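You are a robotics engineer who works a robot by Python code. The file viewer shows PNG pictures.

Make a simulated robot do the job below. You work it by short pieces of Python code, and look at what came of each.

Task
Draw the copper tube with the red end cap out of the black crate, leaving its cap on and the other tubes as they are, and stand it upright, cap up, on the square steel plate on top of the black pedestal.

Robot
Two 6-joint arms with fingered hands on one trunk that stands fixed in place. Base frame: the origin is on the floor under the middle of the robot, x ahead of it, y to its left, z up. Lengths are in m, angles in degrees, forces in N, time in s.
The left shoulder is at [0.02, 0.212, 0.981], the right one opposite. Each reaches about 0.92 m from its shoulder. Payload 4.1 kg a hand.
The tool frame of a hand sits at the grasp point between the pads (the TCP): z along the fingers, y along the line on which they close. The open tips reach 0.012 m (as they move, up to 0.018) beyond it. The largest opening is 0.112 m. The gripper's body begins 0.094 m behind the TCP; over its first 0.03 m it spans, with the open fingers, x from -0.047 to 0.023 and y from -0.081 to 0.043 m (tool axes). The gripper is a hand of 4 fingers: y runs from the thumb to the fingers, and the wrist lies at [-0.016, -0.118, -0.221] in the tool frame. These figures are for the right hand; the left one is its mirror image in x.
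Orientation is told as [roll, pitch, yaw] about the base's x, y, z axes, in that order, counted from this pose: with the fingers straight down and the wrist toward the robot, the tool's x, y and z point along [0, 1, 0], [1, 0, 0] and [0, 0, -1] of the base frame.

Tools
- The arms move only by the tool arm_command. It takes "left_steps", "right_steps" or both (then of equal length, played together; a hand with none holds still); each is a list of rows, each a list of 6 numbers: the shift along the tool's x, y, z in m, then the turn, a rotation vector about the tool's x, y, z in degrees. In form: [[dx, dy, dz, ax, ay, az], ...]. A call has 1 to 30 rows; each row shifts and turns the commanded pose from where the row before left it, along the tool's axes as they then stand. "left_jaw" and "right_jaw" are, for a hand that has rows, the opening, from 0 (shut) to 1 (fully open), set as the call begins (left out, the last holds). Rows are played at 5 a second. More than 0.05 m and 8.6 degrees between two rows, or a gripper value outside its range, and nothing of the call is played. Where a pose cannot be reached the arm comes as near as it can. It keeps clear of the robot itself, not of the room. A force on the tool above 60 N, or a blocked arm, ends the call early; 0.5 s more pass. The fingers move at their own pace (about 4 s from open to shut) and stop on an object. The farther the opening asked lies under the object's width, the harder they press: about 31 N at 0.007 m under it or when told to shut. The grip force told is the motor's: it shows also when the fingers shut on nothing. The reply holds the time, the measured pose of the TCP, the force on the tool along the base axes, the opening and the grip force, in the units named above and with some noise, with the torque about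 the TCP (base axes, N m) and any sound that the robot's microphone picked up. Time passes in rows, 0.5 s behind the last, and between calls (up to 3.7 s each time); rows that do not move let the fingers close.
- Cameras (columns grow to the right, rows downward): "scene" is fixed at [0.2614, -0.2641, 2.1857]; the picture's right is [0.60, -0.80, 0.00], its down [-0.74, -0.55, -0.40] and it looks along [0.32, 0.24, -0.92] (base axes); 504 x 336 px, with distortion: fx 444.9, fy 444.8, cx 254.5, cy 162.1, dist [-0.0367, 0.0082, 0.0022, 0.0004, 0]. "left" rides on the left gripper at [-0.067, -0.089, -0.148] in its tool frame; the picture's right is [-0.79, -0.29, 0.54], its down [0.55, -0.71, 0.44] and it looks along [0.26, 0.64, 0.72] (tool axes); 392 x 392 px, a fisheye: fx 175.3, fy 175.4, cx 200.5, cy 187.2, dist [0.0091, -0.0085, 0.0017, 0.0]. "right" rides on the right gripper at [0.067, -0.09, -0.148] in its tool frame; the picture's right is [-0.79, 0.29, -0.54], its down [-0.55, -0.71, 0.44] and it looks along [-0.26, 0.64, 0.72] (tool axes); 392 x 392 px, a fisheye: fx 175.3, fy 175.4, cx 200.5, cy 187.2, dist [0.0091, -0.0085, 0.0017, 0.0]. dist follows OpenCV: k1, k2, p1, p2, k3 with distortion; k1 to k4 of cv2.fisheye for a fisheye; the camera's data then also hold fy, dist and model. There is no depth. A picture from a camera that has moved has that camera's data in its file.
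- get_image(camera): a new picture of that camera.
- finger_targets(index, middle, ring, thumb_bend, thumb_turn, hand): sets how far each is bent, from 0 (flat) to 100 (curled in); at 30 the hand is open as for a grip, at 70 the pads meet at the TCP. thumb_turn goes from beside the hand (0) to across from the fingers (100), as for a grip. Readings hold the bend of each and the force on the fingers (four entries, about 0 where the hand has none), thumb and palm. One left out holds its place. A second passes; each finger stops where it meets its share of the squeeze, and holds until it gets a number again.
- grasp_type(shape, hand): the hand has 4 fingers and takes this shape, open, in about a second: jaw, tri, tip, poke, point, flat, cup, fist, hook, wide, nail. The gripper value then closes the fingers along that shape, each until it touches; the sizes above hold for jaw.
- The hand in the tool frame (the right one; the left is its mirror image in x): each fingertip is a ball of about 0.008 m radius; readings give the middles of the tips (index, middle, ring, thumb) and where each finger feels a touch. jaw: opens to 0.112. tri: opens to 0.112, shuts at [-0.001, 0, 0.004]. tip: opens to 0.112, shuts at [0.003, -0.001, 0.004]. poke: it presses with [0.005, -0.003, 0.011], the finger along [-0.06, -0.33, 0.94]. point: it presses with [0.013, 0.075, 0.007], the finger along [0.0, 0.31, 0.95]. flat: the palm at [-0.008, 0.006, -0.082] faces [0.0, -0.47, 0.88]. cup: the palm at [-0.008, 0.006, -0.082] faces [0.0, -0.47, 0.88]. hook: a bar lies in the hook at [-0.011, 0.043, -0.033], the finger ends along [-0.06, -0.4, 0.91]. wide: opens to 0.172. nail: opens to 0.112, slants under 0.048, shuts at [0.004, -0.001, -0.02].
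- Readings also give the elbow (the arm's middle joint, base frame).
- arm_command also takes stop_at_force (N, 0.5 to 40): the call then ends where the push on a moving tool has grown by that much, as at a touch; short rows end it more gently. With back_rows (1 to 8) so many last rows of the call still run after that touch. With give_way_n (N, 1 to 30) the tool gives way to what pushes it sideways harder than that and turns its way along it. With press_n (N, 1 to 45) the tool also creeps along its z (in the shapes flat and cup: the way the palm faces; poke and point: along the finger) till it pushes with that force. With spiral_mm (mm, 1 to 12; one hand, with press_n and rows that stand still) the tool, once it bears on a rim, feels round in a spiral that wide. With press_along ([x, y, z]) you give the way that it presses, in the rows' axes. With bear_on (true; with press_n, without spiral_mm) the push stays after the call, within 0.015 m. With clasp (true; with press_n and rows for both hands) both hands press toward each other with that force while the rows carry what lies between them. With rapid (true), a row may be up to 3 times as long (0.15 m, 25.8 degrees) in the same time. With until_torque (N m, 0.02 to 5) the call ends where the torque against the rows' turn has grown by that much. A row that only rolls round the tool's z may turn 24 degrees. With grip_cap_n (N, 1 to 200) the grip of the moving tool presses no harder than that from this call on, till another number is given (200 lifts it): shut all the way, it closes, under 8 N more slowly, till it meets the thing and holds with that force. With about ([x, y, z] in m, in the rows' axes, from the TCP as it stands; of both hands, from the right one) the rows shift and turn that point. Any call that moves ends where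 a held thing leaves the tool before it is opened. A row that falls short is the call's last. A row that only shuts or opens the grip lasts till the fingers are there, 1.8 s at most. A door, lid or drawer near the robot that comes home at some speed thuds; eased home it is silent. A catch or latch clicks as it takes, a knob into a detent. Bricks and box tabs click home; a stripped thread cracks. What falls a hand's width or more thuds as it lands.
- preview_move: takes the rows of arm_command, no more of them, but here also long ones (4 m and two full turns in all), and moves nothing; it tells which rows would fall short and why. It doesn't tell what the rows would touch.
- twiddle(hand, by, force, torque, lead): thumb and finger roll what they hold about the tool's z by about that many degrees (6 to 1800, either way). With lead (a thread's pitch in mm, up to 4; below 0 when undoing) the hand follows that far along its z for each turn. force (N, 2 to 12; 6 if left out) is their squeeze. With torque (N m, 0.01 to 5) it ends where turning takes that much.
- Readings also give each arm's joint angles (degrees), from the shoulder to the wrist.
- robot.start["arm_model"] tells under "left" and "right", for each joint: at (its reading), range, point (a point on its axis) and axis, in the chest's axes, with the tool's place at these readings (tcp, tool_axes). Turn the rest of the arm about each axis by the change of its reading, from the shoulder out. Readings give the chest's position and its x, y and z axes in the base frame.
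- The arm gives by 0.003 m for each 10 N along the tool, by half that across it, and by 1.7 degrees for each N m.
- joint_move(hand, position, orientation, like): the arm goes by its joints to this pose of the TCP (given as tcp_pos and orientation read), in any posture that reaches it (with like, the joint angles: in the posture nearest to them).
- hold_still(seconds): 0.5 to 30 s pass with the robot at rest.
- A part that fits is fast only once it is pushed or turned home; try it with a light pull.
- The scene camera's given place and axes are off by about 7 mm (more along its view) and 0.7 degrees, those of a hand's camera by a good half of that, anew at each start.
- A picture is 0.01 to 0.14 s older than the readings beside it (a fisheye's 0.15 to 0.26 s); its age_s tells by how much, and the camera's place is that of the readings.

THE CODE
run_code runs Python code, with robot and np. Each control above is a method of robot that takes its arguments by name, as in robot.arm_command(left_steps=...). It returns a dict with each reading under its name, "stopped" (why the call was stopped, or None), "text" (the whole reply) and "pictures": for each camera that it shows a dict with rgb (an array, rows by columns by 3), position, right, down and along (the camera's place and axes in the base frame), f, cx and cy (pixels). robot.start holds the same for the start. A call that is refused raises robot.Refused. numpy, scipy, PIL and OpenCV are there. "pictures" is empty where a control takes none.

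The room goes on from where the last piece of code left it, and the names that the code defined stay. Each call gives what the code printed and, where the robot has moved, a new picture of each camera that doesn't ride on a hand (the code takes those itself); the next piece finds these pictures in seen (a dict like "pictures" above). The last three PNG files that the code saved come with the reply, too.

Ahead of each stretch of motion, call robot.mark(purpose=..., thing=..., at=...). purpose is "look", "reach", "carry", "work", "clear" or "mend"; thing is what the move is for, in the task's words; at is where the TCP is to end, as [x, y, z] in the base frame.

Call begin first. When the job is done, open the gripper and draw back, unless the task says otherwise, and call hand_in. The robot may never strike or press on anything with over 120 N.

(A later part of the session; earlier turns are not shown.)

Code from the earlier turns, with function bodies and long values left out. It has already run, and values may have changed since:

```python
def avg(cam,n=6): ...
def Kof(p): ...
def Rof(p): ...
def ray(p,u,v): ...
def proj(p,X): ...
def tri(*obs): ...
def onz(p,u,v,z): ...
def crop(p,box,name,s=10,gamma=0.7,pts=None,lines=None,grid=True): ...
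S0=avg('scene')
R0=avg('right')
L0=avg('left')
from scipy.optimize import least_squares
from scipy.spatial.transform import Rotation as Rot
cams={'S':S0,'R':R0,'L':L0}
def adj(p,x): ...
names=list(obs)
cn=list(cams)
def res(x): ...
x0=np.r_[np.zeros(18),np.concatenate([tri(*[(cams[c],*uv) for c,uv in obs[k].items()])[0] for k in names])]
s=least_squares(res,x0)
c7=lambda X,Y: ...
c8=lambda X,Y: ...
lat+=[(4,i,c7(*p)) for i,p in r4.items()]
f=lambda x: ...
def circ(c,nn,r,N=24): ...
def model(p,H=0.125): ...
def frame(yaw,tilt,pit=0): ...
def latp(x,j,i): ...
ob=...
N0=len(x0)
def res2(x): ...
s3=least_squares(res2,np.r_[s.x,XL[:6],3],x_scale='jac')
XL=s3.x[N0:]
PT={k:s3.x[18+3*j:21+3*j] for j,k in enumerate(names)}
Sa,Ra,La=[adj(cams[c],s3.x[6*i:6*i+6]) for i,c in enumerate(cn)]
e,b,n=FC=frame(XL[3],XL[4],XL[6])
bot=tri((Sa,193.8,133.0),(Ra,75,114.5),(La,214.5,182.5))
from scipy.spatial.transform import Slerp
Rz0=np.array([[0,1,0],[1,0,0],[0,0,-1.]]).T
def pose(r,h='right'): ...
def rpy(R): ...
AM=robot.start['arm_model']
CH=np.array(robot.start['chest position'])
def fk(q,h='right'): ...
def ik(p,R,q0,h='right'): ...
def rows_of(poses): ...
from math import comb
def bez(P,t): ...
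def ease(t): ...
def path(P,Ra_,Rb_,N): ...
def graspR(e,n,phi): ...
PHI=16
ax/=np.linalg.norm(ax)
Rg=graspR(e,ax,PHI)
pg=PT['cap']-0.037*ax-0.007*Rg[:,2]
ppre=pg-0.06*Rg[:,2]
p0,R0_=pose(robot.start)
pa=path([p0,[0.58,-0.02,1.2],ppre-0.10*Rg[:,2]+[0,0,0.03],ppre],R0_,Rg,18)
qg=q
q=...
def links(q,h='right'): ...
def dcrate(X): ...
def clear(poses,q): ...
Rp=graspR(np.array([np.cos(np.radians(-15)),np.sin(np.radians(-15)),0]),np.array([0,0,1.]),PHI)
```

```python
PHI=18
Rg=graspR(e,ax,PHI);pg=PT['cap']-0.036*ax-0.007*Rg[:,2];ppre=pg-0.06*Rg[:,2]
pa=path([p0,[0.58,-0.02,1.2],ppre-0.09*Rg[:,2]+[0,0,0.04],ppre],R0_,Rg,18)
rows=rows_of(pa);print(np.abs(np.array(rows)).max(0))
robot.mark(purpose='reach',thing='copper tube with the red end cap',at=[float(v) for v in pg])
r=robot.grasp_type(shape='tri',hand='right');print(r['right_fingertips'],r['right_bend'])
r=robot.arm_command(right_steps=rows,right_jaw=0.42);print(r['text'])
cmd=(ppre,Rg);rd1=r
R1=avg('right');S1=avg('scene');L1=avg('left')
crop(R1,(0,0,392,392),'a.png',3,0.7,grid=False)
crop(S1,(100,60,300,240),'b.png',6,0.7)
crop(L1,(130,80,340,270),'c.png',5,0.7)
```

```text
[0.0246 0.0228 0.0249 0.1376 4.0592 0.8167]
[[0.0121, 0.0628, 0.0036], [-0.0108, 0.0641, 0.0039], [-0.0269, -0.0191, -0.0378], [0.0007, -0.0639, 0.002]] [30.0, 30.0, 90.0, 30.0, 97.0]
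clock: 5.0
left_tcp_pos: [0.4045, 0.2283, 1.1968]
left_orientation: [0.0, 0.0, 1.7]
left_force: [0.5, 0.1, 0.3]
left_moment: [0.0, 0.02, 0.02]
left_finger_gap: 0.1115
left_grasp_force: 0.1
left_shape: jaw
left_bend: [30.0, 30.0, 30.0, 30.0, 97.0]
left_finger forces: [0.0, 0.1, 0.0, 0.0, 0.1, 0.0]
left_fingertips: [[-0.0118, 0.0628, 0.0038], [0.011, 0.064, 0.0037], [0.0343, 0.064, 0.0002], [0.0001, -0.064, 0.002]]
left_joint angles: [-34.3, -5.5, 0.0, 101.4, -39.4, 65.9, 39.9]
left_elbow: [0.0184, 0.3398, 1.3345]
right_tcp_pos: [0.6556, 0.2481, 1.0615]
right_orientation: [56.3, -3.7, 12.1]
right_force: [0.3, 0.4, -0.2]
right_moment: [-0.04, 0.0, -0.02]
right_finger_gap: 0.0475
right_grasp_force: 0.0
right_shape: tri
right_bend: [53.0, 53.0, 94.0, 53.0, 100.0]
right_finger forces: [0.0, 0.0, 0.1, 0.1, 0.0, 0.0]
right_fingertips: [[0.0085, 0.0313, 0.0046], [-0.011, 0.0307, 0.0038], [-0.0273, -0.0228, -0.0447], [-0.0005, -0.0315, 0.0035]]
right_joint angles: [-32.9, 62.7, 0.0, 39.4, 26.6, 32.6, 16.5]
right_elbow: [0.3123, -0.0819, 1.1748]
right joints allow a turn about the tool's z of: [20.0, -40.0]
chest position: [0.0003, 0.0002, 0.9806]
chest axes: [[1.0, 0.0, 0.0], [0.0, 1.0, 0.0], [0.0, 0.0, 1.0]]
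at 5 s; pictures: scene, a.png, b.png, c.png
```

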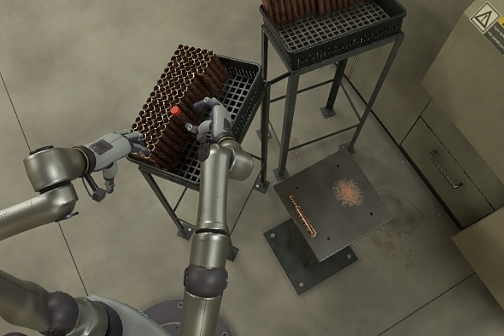

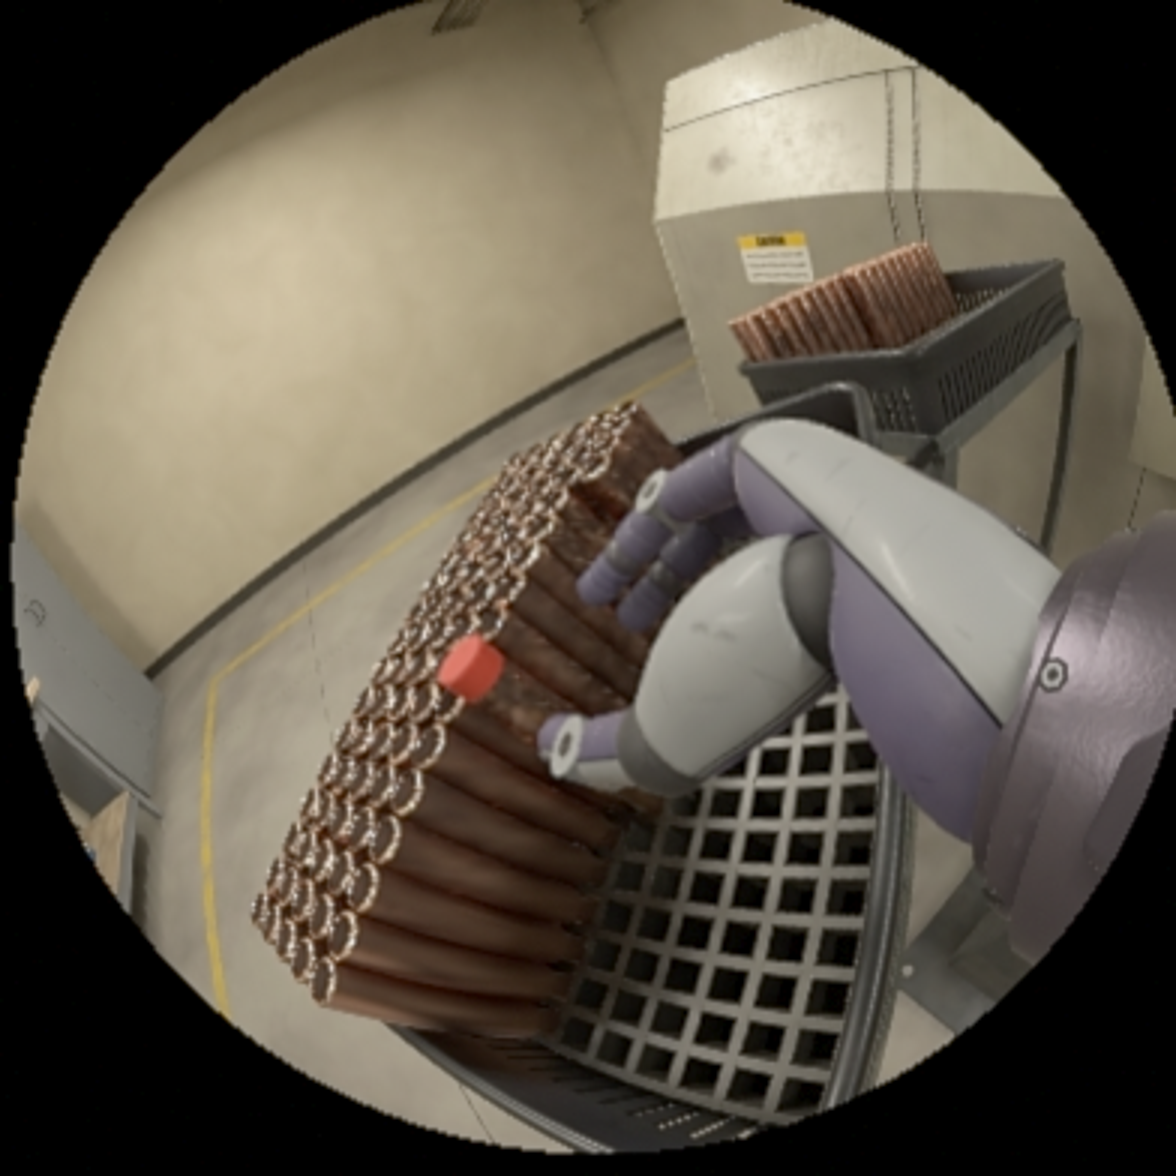

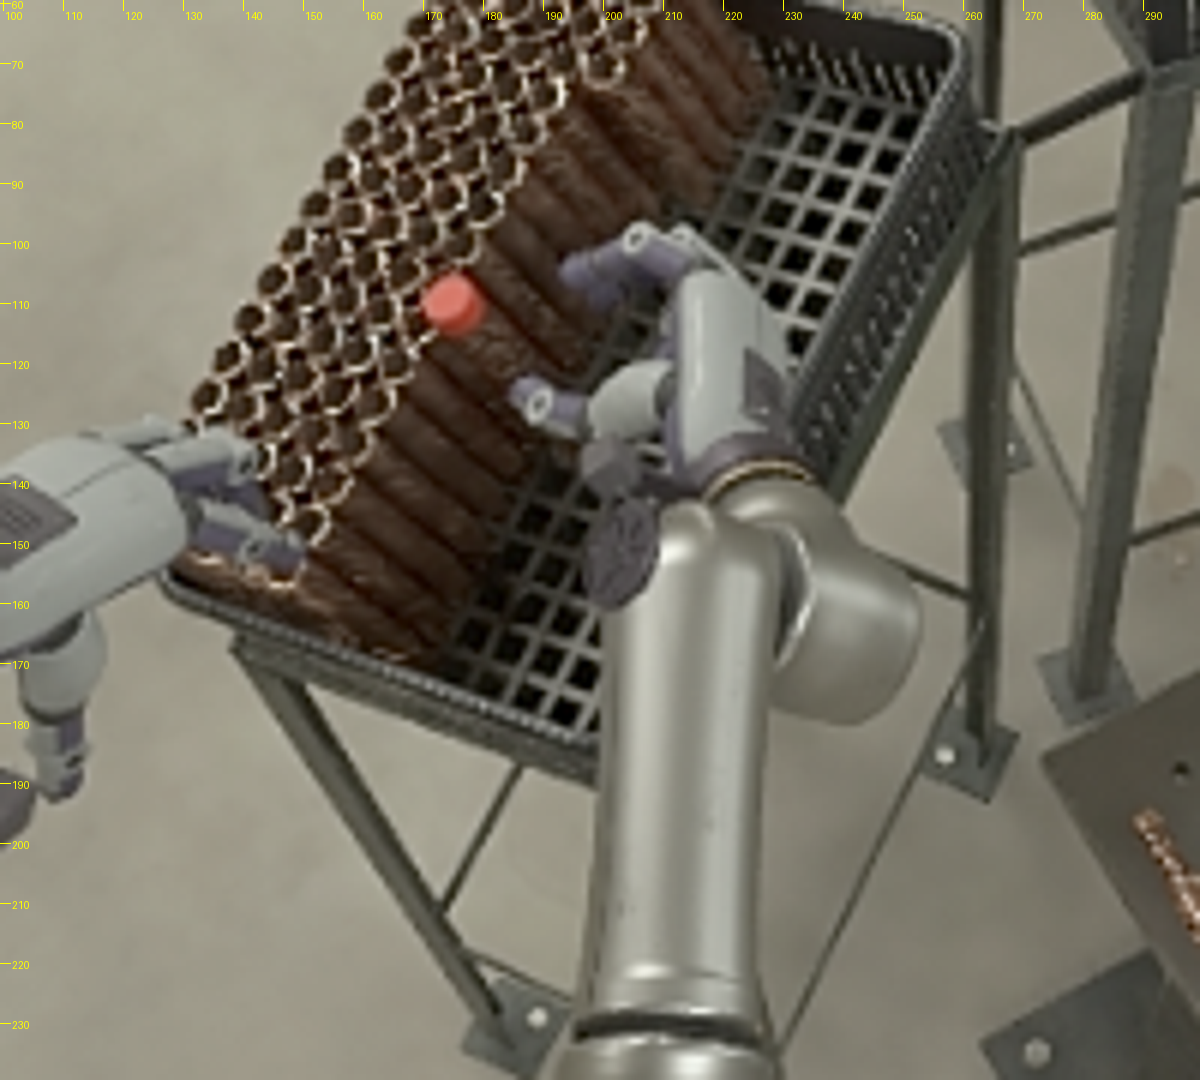

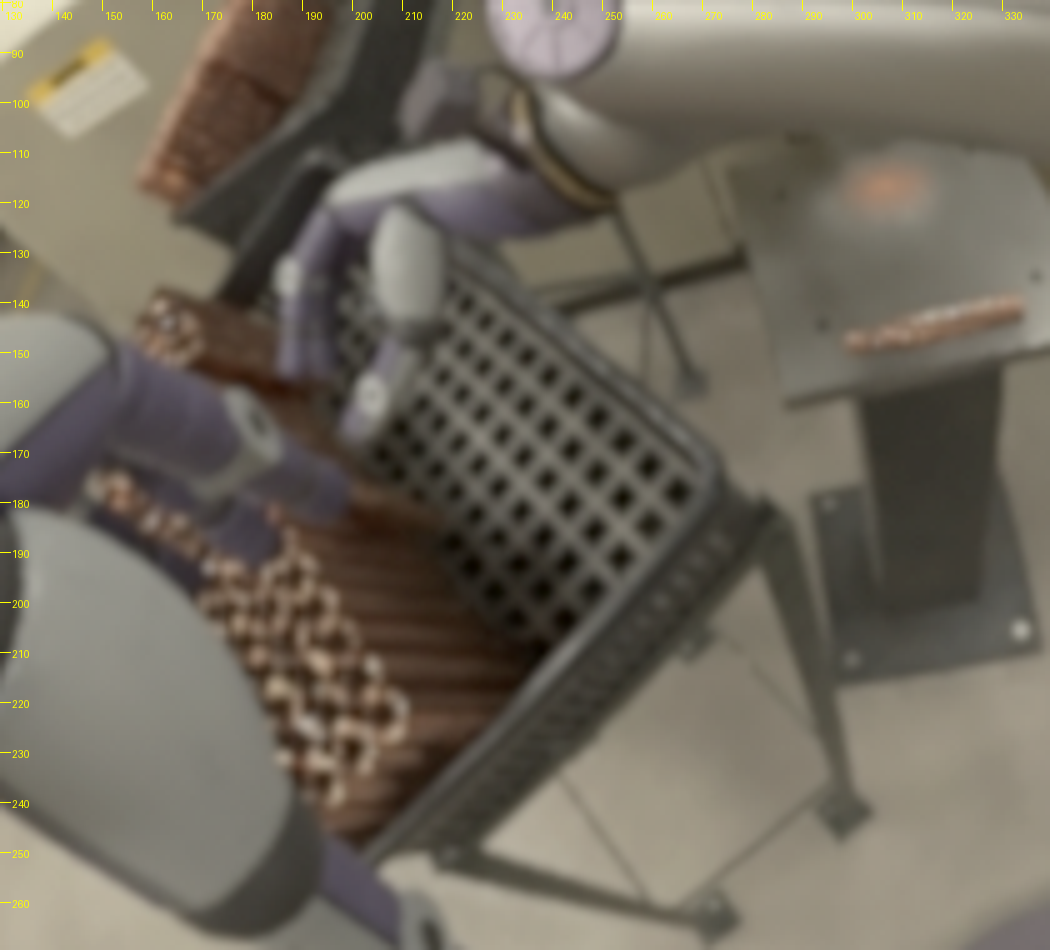

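```python
def tips(r):
    p,R=pose(r);return p+np.array(r['right_fingertips'])@R.T
def tipc(c,r): 
    return [proj(c,circ(t,(t-c['position'])/np.linalg.norm(t-c['position']),0.008)) for t in tips(r)[[0,1,3]]]
def adjR(p,x):
    # same mount error as in the start picture
    M=Rof(p)@Rof(R0).T;return adj(p,np.r_[M@x[:3],M@x[3:]])
R1a=adjR(R1,s3.x[6:12]);S1a=adj(S1,s3.x[:6]);L1a=adj(L1,s3.x[12:18])
crop(R1a,(75,125,245,350),'a.png',6,0.6,lines=model(R1a)+tipc(R1a,rd1))
crop(R1a,(130,180,230,285),'b.png',12,0.6)
crop(S1a,(160,85,225,145),'c.png',16,0.6,lines=tipc(S1a,rd1))
```

```text
at 5 s; pictures: a.png, b.png, c.png
```

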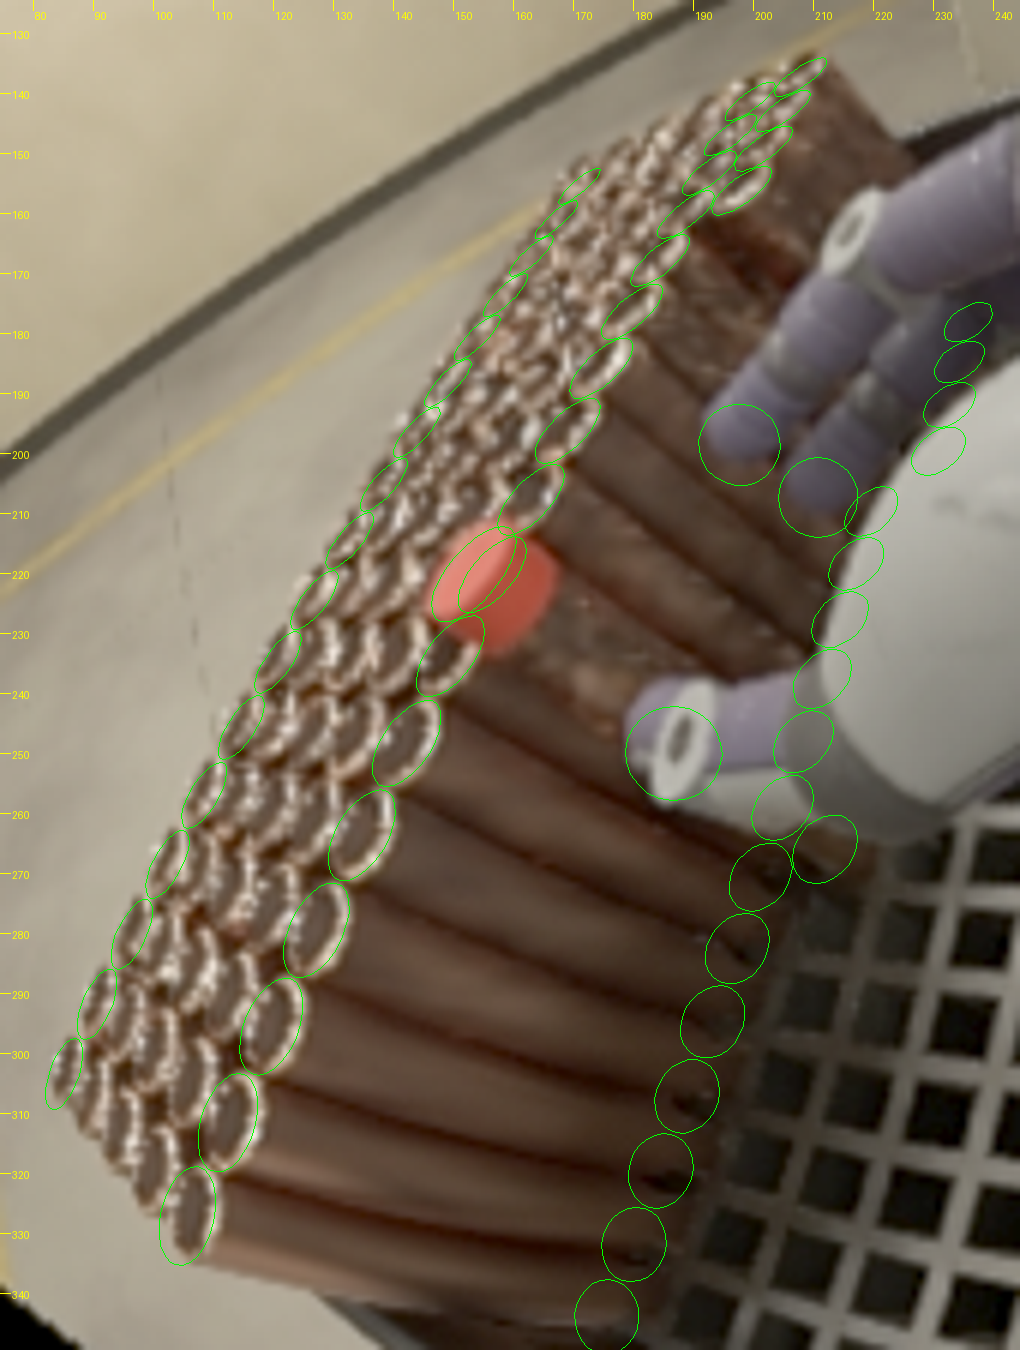

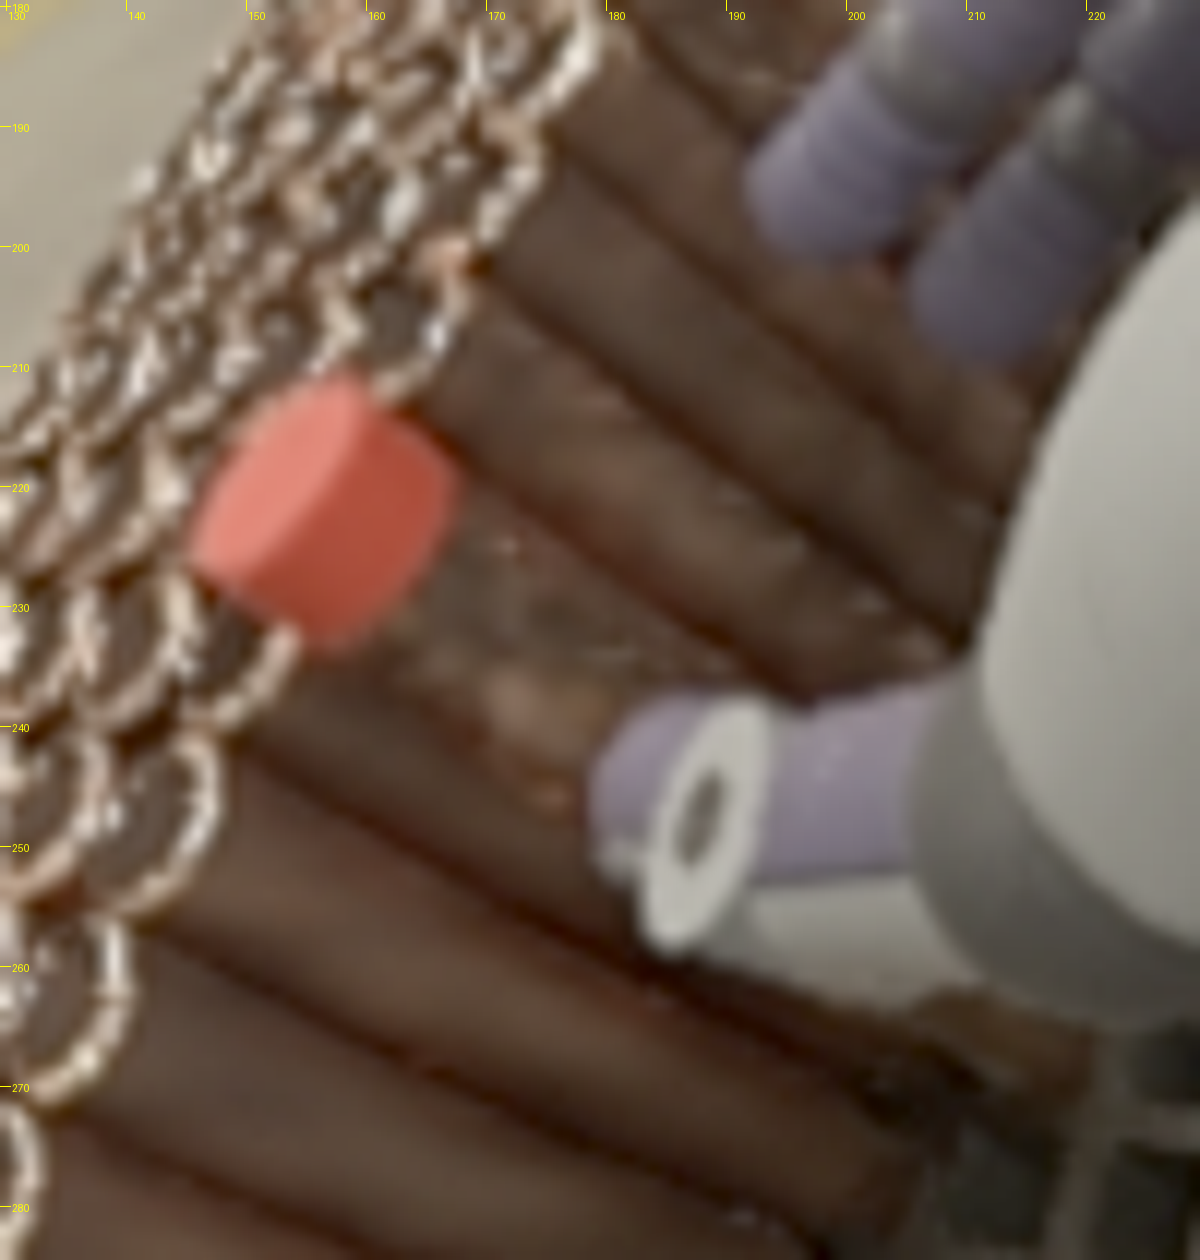

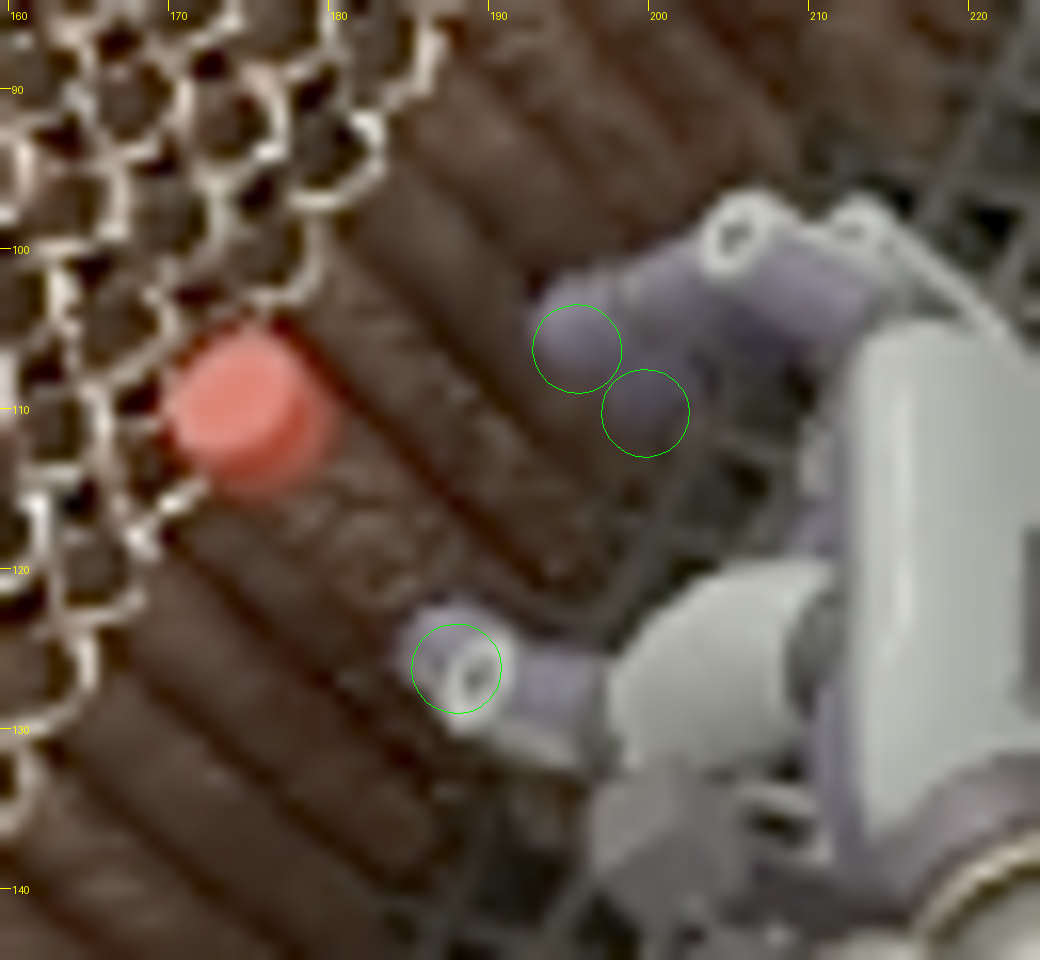

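```python
c6=lambda X,Y:(75+X/6-.5,125+Y/6-.5)
c12=lambda X,Y:(130+X/12-.5,180+Y/12-.5)
ob1=[(4,16,(191,1212)),(4,15,(233,1120)),(4,14,(275,1024)),(4,13,(319,926)),(4,12,(364,833)),(4,11,(409,740)),(4,8,(531,495)),(4,7,(569,430)),(0,16,(66,1070))]
T1=tips(rd1);T0=tips(robot.start);ic=18+3*names.index('cap')
def res3(x):
    Sx=adj(S0,x[:6]);Rx=adj(R0,x[6:12]);Lx=adj(L0,x[12:18]);R1x=adjR(R1,x[6:12]);r=[res2(x)]
    for j,i,uv in ob1: r.append((proj(R1x,latp(x[N0:],j,i))[0]-c6(*uv))/0.5)
    r.append((proj(R1x,x[ic:ic+3])[0]-(152.8,218.7))/0.4)
    for c,X,uv,w in [(R1x,T1[0],(197.8,194.9),.8),(R1x,T1[1],(211.6,203.7),.8),(R1x,T1[3],(186.7,245.3),1),(Rx,T0[0],(203.6,175.5),1),(Rx,T0[1],(217.3,185.3),1),(Rx,T0[3],(176.5,277),2),
        (Sx,T1[0],(195.4,104.6),.5),(Sx,T1[1],(199.5,108.6),.7),(Sx,T1[3],(187.2,125.1),.5),(Lx,T1[0],(187.5,152),1),(Lx,T1[3],(201.1,165.1),1)]:
        r.append((proj(c,X)[0]-uv)/w)
    return np.concatenate(r)
s4=least_squares(res3,s3.x,x_scale='jac');XL=s4.x[N0:];print(s4.cost,XL,s4.fun[-24:],s4.x[:18].reshape(3,6))
print('sd cap',np.sqrt(np.diag(np.linalg.inv(s4.jac.T@s4.jac)))[ic:ic+3])
PT={k:s4.x[18+3*j:21+3*j] for j,k in enumerate(names)};print(PT)
xc=s4.x[:18];Sa,Ra,La=[adj(cams[c],xc[6*i:6*i+6]) for i,c in enumerate(cn)]
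R1a=adjR(R1,xc[6:12]);S1a=adj(S1,xc[:6]);L1a=adj(L1,xc[12:18])
e,b,n=FC=frame(XL[3],XL[4],XL[6]);print(FC,FC@(PT['cap']-XL[:3]))
p1,Rt=pose(rd1);print('cap in tool',Rt.T@(PT['cap']-p1),'n',Rt.T@n,'e',Rt.T@e)
def cyl(c,top,a,L,r):
    out=[proj(c,circ(top,a,r)),proj(c,circ(top-a*L,a,r))]
    w=np.cross(a,top-c['position']);w/=np.linalg.norm(w)
    for sg in(1,-1): out.append(proj(c,[top-a*t+sg*r*w for t in np.linspace(0,L,10)]))
    return out
def tube(c,top,a,L=0.15): return cyl(c,top,a,0.016,0.0122)+cyl(c,top-0.016*a,a,L-0.016,0.011)[1:]
crop(R1a,(130,180,230,285),'a.png',11,0.5,lines=tube(R1a,PT['cap'],n)+tipc(R1a,rd1))
crop(Sa,(155,92,210,147),'b.png',16,0.5,lines=tube(Sa,PT['cap'],n))
crop(Ra,(45,65,100,125),'c.png',16,0.5,lines=tube(Ra,PT['cap'],n))
```

```text
26.36281051122 [ 0.6503  0.3262  1.0416 11.8981 14.417   0.0231  3.6303] [ 0.2629  0.4186 -0.1141  0.6527 -1.1763  0.6574  0.2502  0.6272 -0.2843
 -0.6743 -0.3488 -1.0736 -0.6019 -1.2478  0.1418  0.7071  0.3382  0.4916
  1.5091 -0.3134  0.838   0.3949  1.0684 -0.395 ] [[ 0.0002 -0.0006 -0.0014  0.0021  0.0094 -0.0094]
 [-0.0045 -0.0013  0.0008 -0.0056 -0.0007  0.    ]
 [-0.0013 -0.0019 -0.0019  0.0029 -0.0007 -0.0007]]
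sd cap [0.0012 0.002  0.002 ]
{'A': array([ 0.9115, -0.141 ,  0.737 ]), 'B': array([ 0.7568, -0.0698,  0.737 ]), 'C': array([ 0.8279, -0.3237,  0.737 ]), 'D': array([ 0.6728, -0.2526,  0.737 ]), 'nl': array([0.7178, 0.0002, 0.7316]), 'nr': array([ 0.592 , -0.2712,  0.7365]), 'b_fr': array([ 0.8641, -0.375 ,  0.0055]), 'b_nr': array([ 0.6125, -0.2606,  0.0246]), 'b_nl': array([ 0.7216, -0.0143,  0.0411]), 'b_leg': array([0.897 , 0.2006, 0.0105]), 'cap': array([0.6389, 0.3072, 1.0629]), 'tfar': array([0.8575, 0.3458, 1.0615])}
[[ 0.9766  0.2058  0.0633]
 [-0.1843  0.951  -0.2485]
 [-0.1113  0.231   0.9666]] [-0.0138 -0.0213  0.0175]
cap in tool [ 0.0354 -0.0039  0.05  ] n [ 0.944   0.0021 -0.33  ] e [-0.003   1.     -0.0023]
at 5 s; pictures: a.png, b.png, c.png
```

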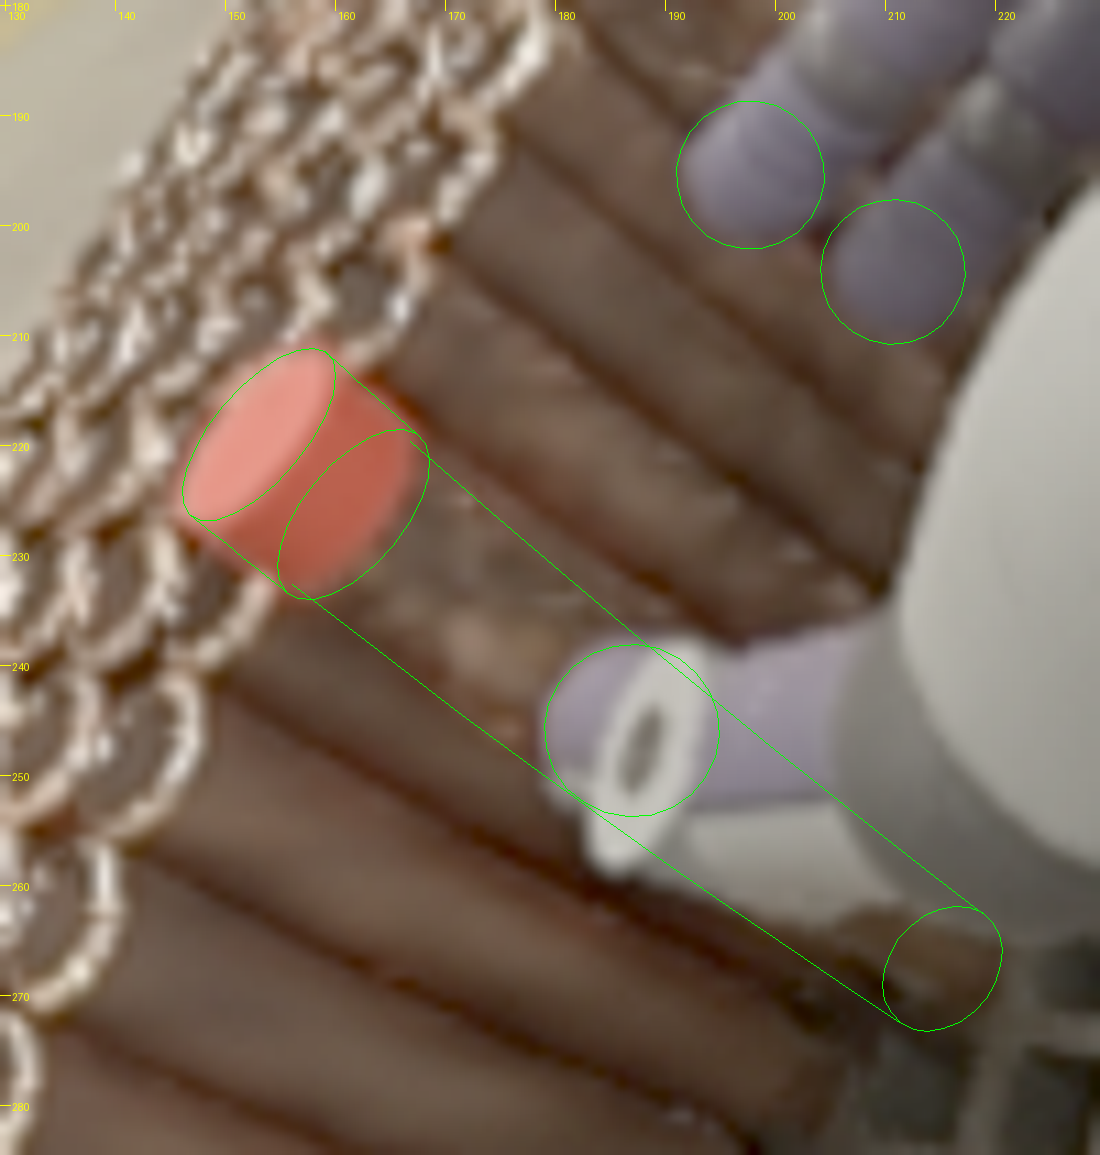

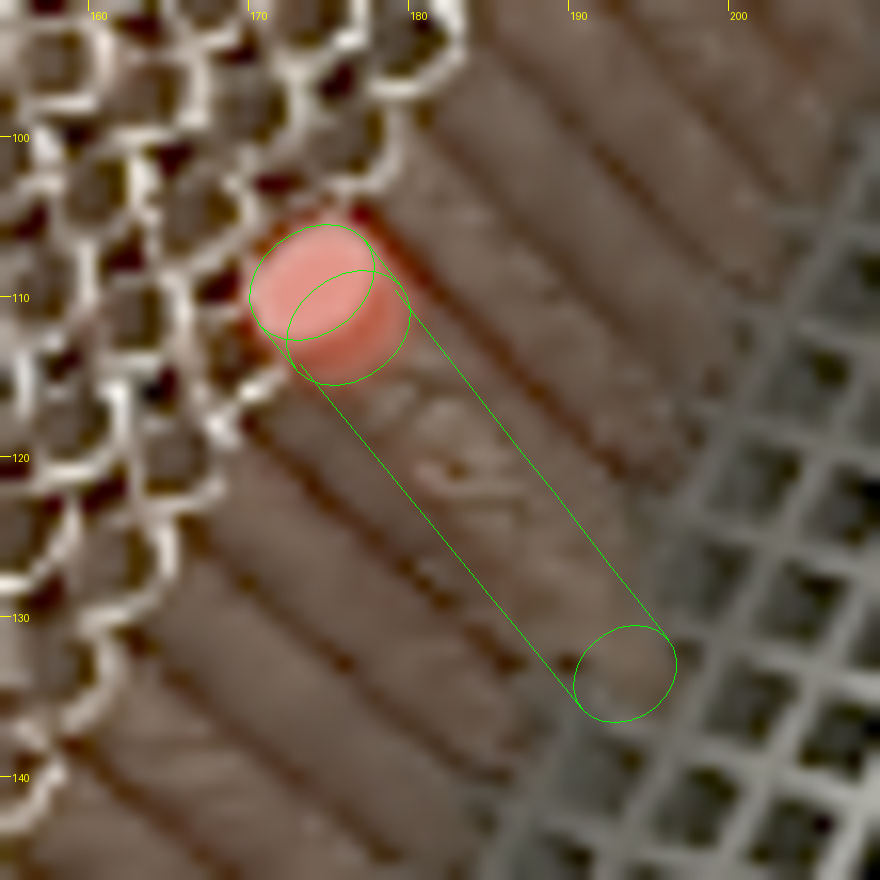

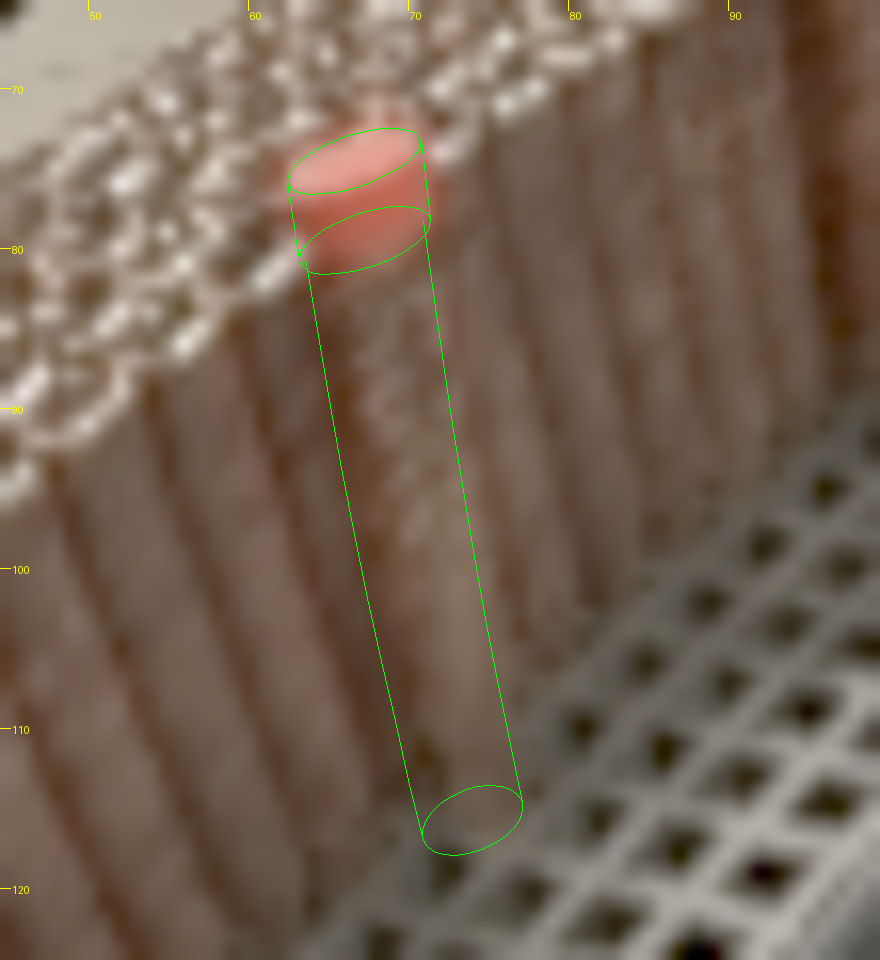

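```python
d=np.array([-0.003,-0.0035,0.0572])
pg=p1+Rt@d
robot.mark(purpose='reach',thing='copper tube with the red end cap',at=[float(v) for v in pg])
fz=np.array([.2,.2,.18,.15,.11,.08,.05,.03]);fl=np.array([.3,.3,.25,.15,0,0,0,0])
rows=[[float(d[0]*a),float(d[1]*a),float(d[2]*c),0,0,0] for a,c in zip(fl,fz)]
r=robot.arm_command(right_steps=rows,right_jaw=0.33,stop_at_force=4)
def show(r): print('stopped',r['stopped']);print('\n'.join(l for l in r['text'].split('\n') if not l.startswith(('left','chest'))))
show(r);rd2=r
R2=adjR(avg('right'),xc[6:12]);S2=adj(avg('scene'),xc[:6]);L2=adj(avg('left'),xc[12:18])
ax=n+0.025*b-0.012*e;ax/=np.linalg.norm(ax)
crop(R2,(125,150,265,300),'a.png',8,0.55,lines=tube(R2,PT['cap'],ax,0.143)+tipc(R2,r))
crop(S2,(150,80,225,150),'b.png',14,0.55)
crop(L2,(140,110,280,250),'c.png',7,0.55)
```

```text
stopped None
clock: 7.9
right_tcp_pos: [0.6459, 0.2912, 1.0279]
right_orientation: [56.3, -3.7, 12.1]
right_force: [-0.7, -0.4, 0.1]
right_moment: [0.01, -0.01, 0.0]
right_finger_gap: 0.0352
right_grasp_force: 0.1
right_shape: tri
right_bend: [57.0, 57.0, 94.0, 58.0, 100.0]
right_finger forces: [0.7, 0.0, 0.1, 0.1, 0.1, 0.0]
right_fingertips: [[0.0078, 0.0261, 0.0042], [-0.0108, 0.0267, 0.0043], [-0.0268, -0.021, -0.0452], [-0.0004, -0.0275, 0.0027]]
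right_touch: [[0.0132, 0.0284, 0.0129], -, -, -]
right_joint angles: [-35.7, 67.2, 0.0, 38.9, 26.2, 27.7, 17.8]
right_elbow: [0.3106, -0.0534, 1.1551]
right joints allow a turn about the tool's z of: [30.0, -40.0]
at 8 s; pictures: scene, a.png, b.png, c.png
```

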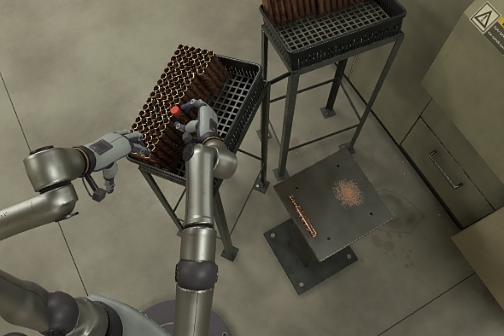

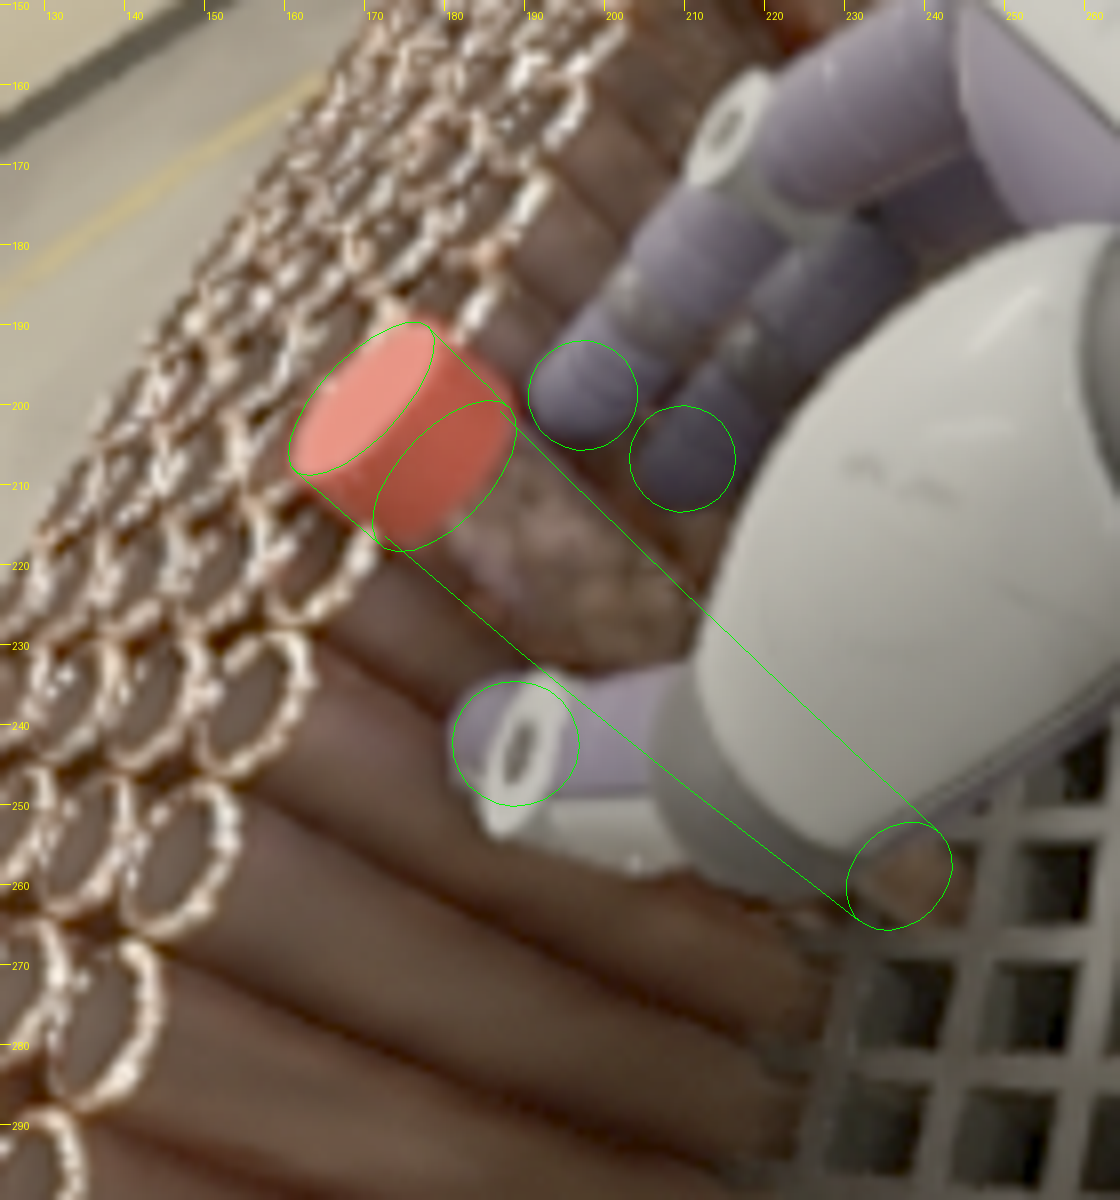

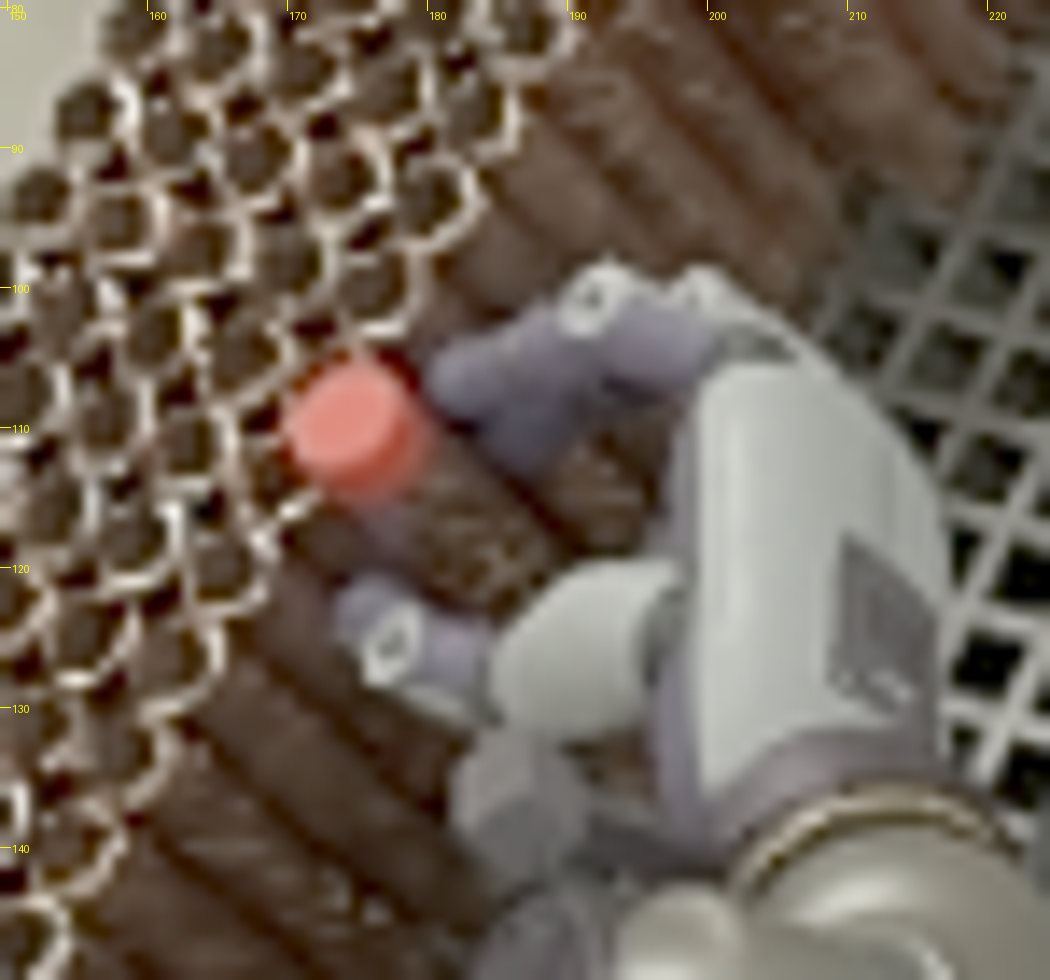

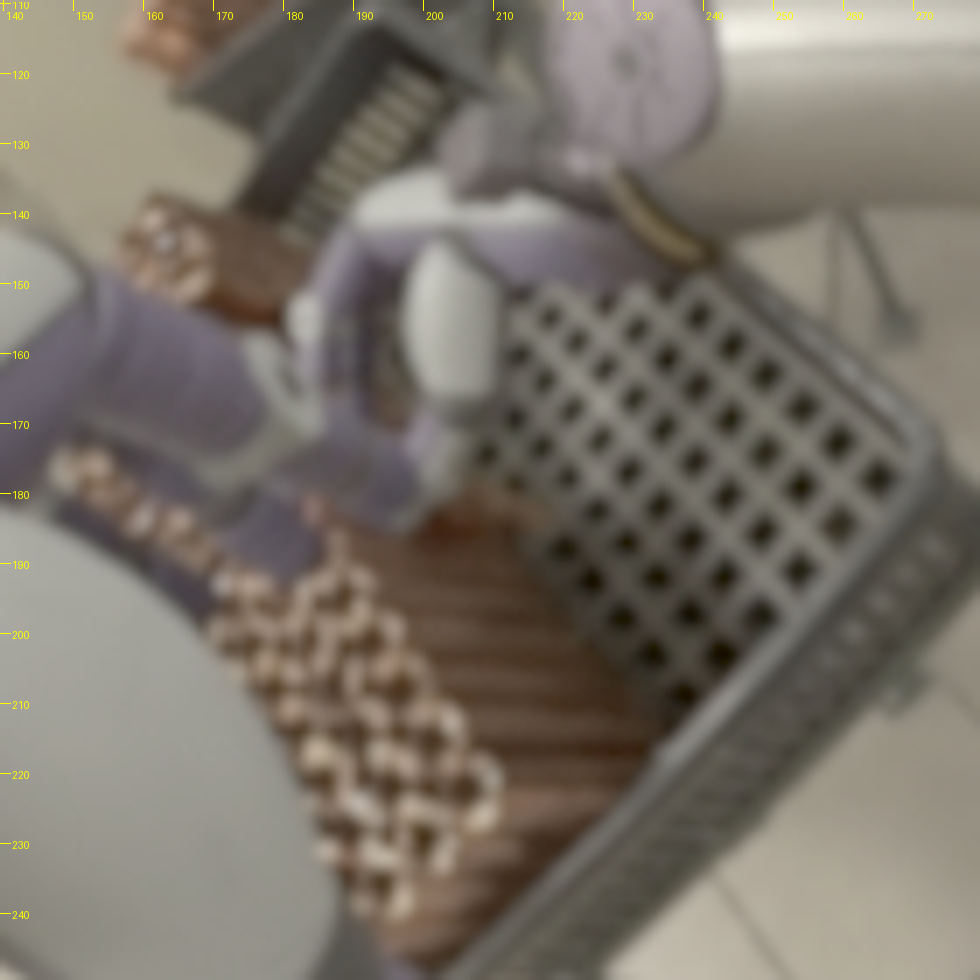

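```python
r=robot.arm_command(right_steps=[[0,0,0,0,0,0]]*2,right_jaw=0.0,grip_cap_n=14)
show(r);rd3=r
R3=adjR(avg('right'),xc[6:12]);S3=adj(avg('scene'),xc[:6])
crop(R3,(125,150,265,300),'a.png',8,0.55,lines=tube(R3,PT['cap'],ax,0.143)+tipc(R3,r))
crop(S3,(150,80,225,150),'b.png',14,0.55)
```

```text
stopped None
clock: 9.8
right_tcp_pos: [0.6461, 0.2911, 1.0276]
right_orientation: [56.3, -3.7, 12.0]
right_force: [0.9, -1.6, 0.1]
right_mean force: [0.5, -0.59, 0.4]
right_moment: [0.02, -0.01, -0.05]
right_finger_gap: 0.0141
right_grasp_force: 14.4
right_shape: tri
right_bend: [64.0, 65.0, 100.0, 64.0, 100.0]
right_finger forces: [8.9, 6.1, 0.0, 0.0, 13.5, 0.0]
right_fingertips: [[0.0059, 0.0153, 0.0049], [-0.0111, 0.0147, 0.0036], [-0.0269, -0.025, -0.059], [-0.0003, -0.0182, 0.003]]
right_touch: [[0.0075, 0.0124, 0.0056], [-0.0106, 0.0101, 0.0045], -, [0.0003, -0.0118, 0.0041]]
right_joint angles: [-35.7, 67.2, 0.0, 38.9, 26.2, 27.6, 17.8]
right_elbow: [0.3106, -0.0534, 1.1551]
right joints allow a turn about the tool's z of: [30.0, -40.0]
at 10 s; pictures: scene, a.png, b.png
```

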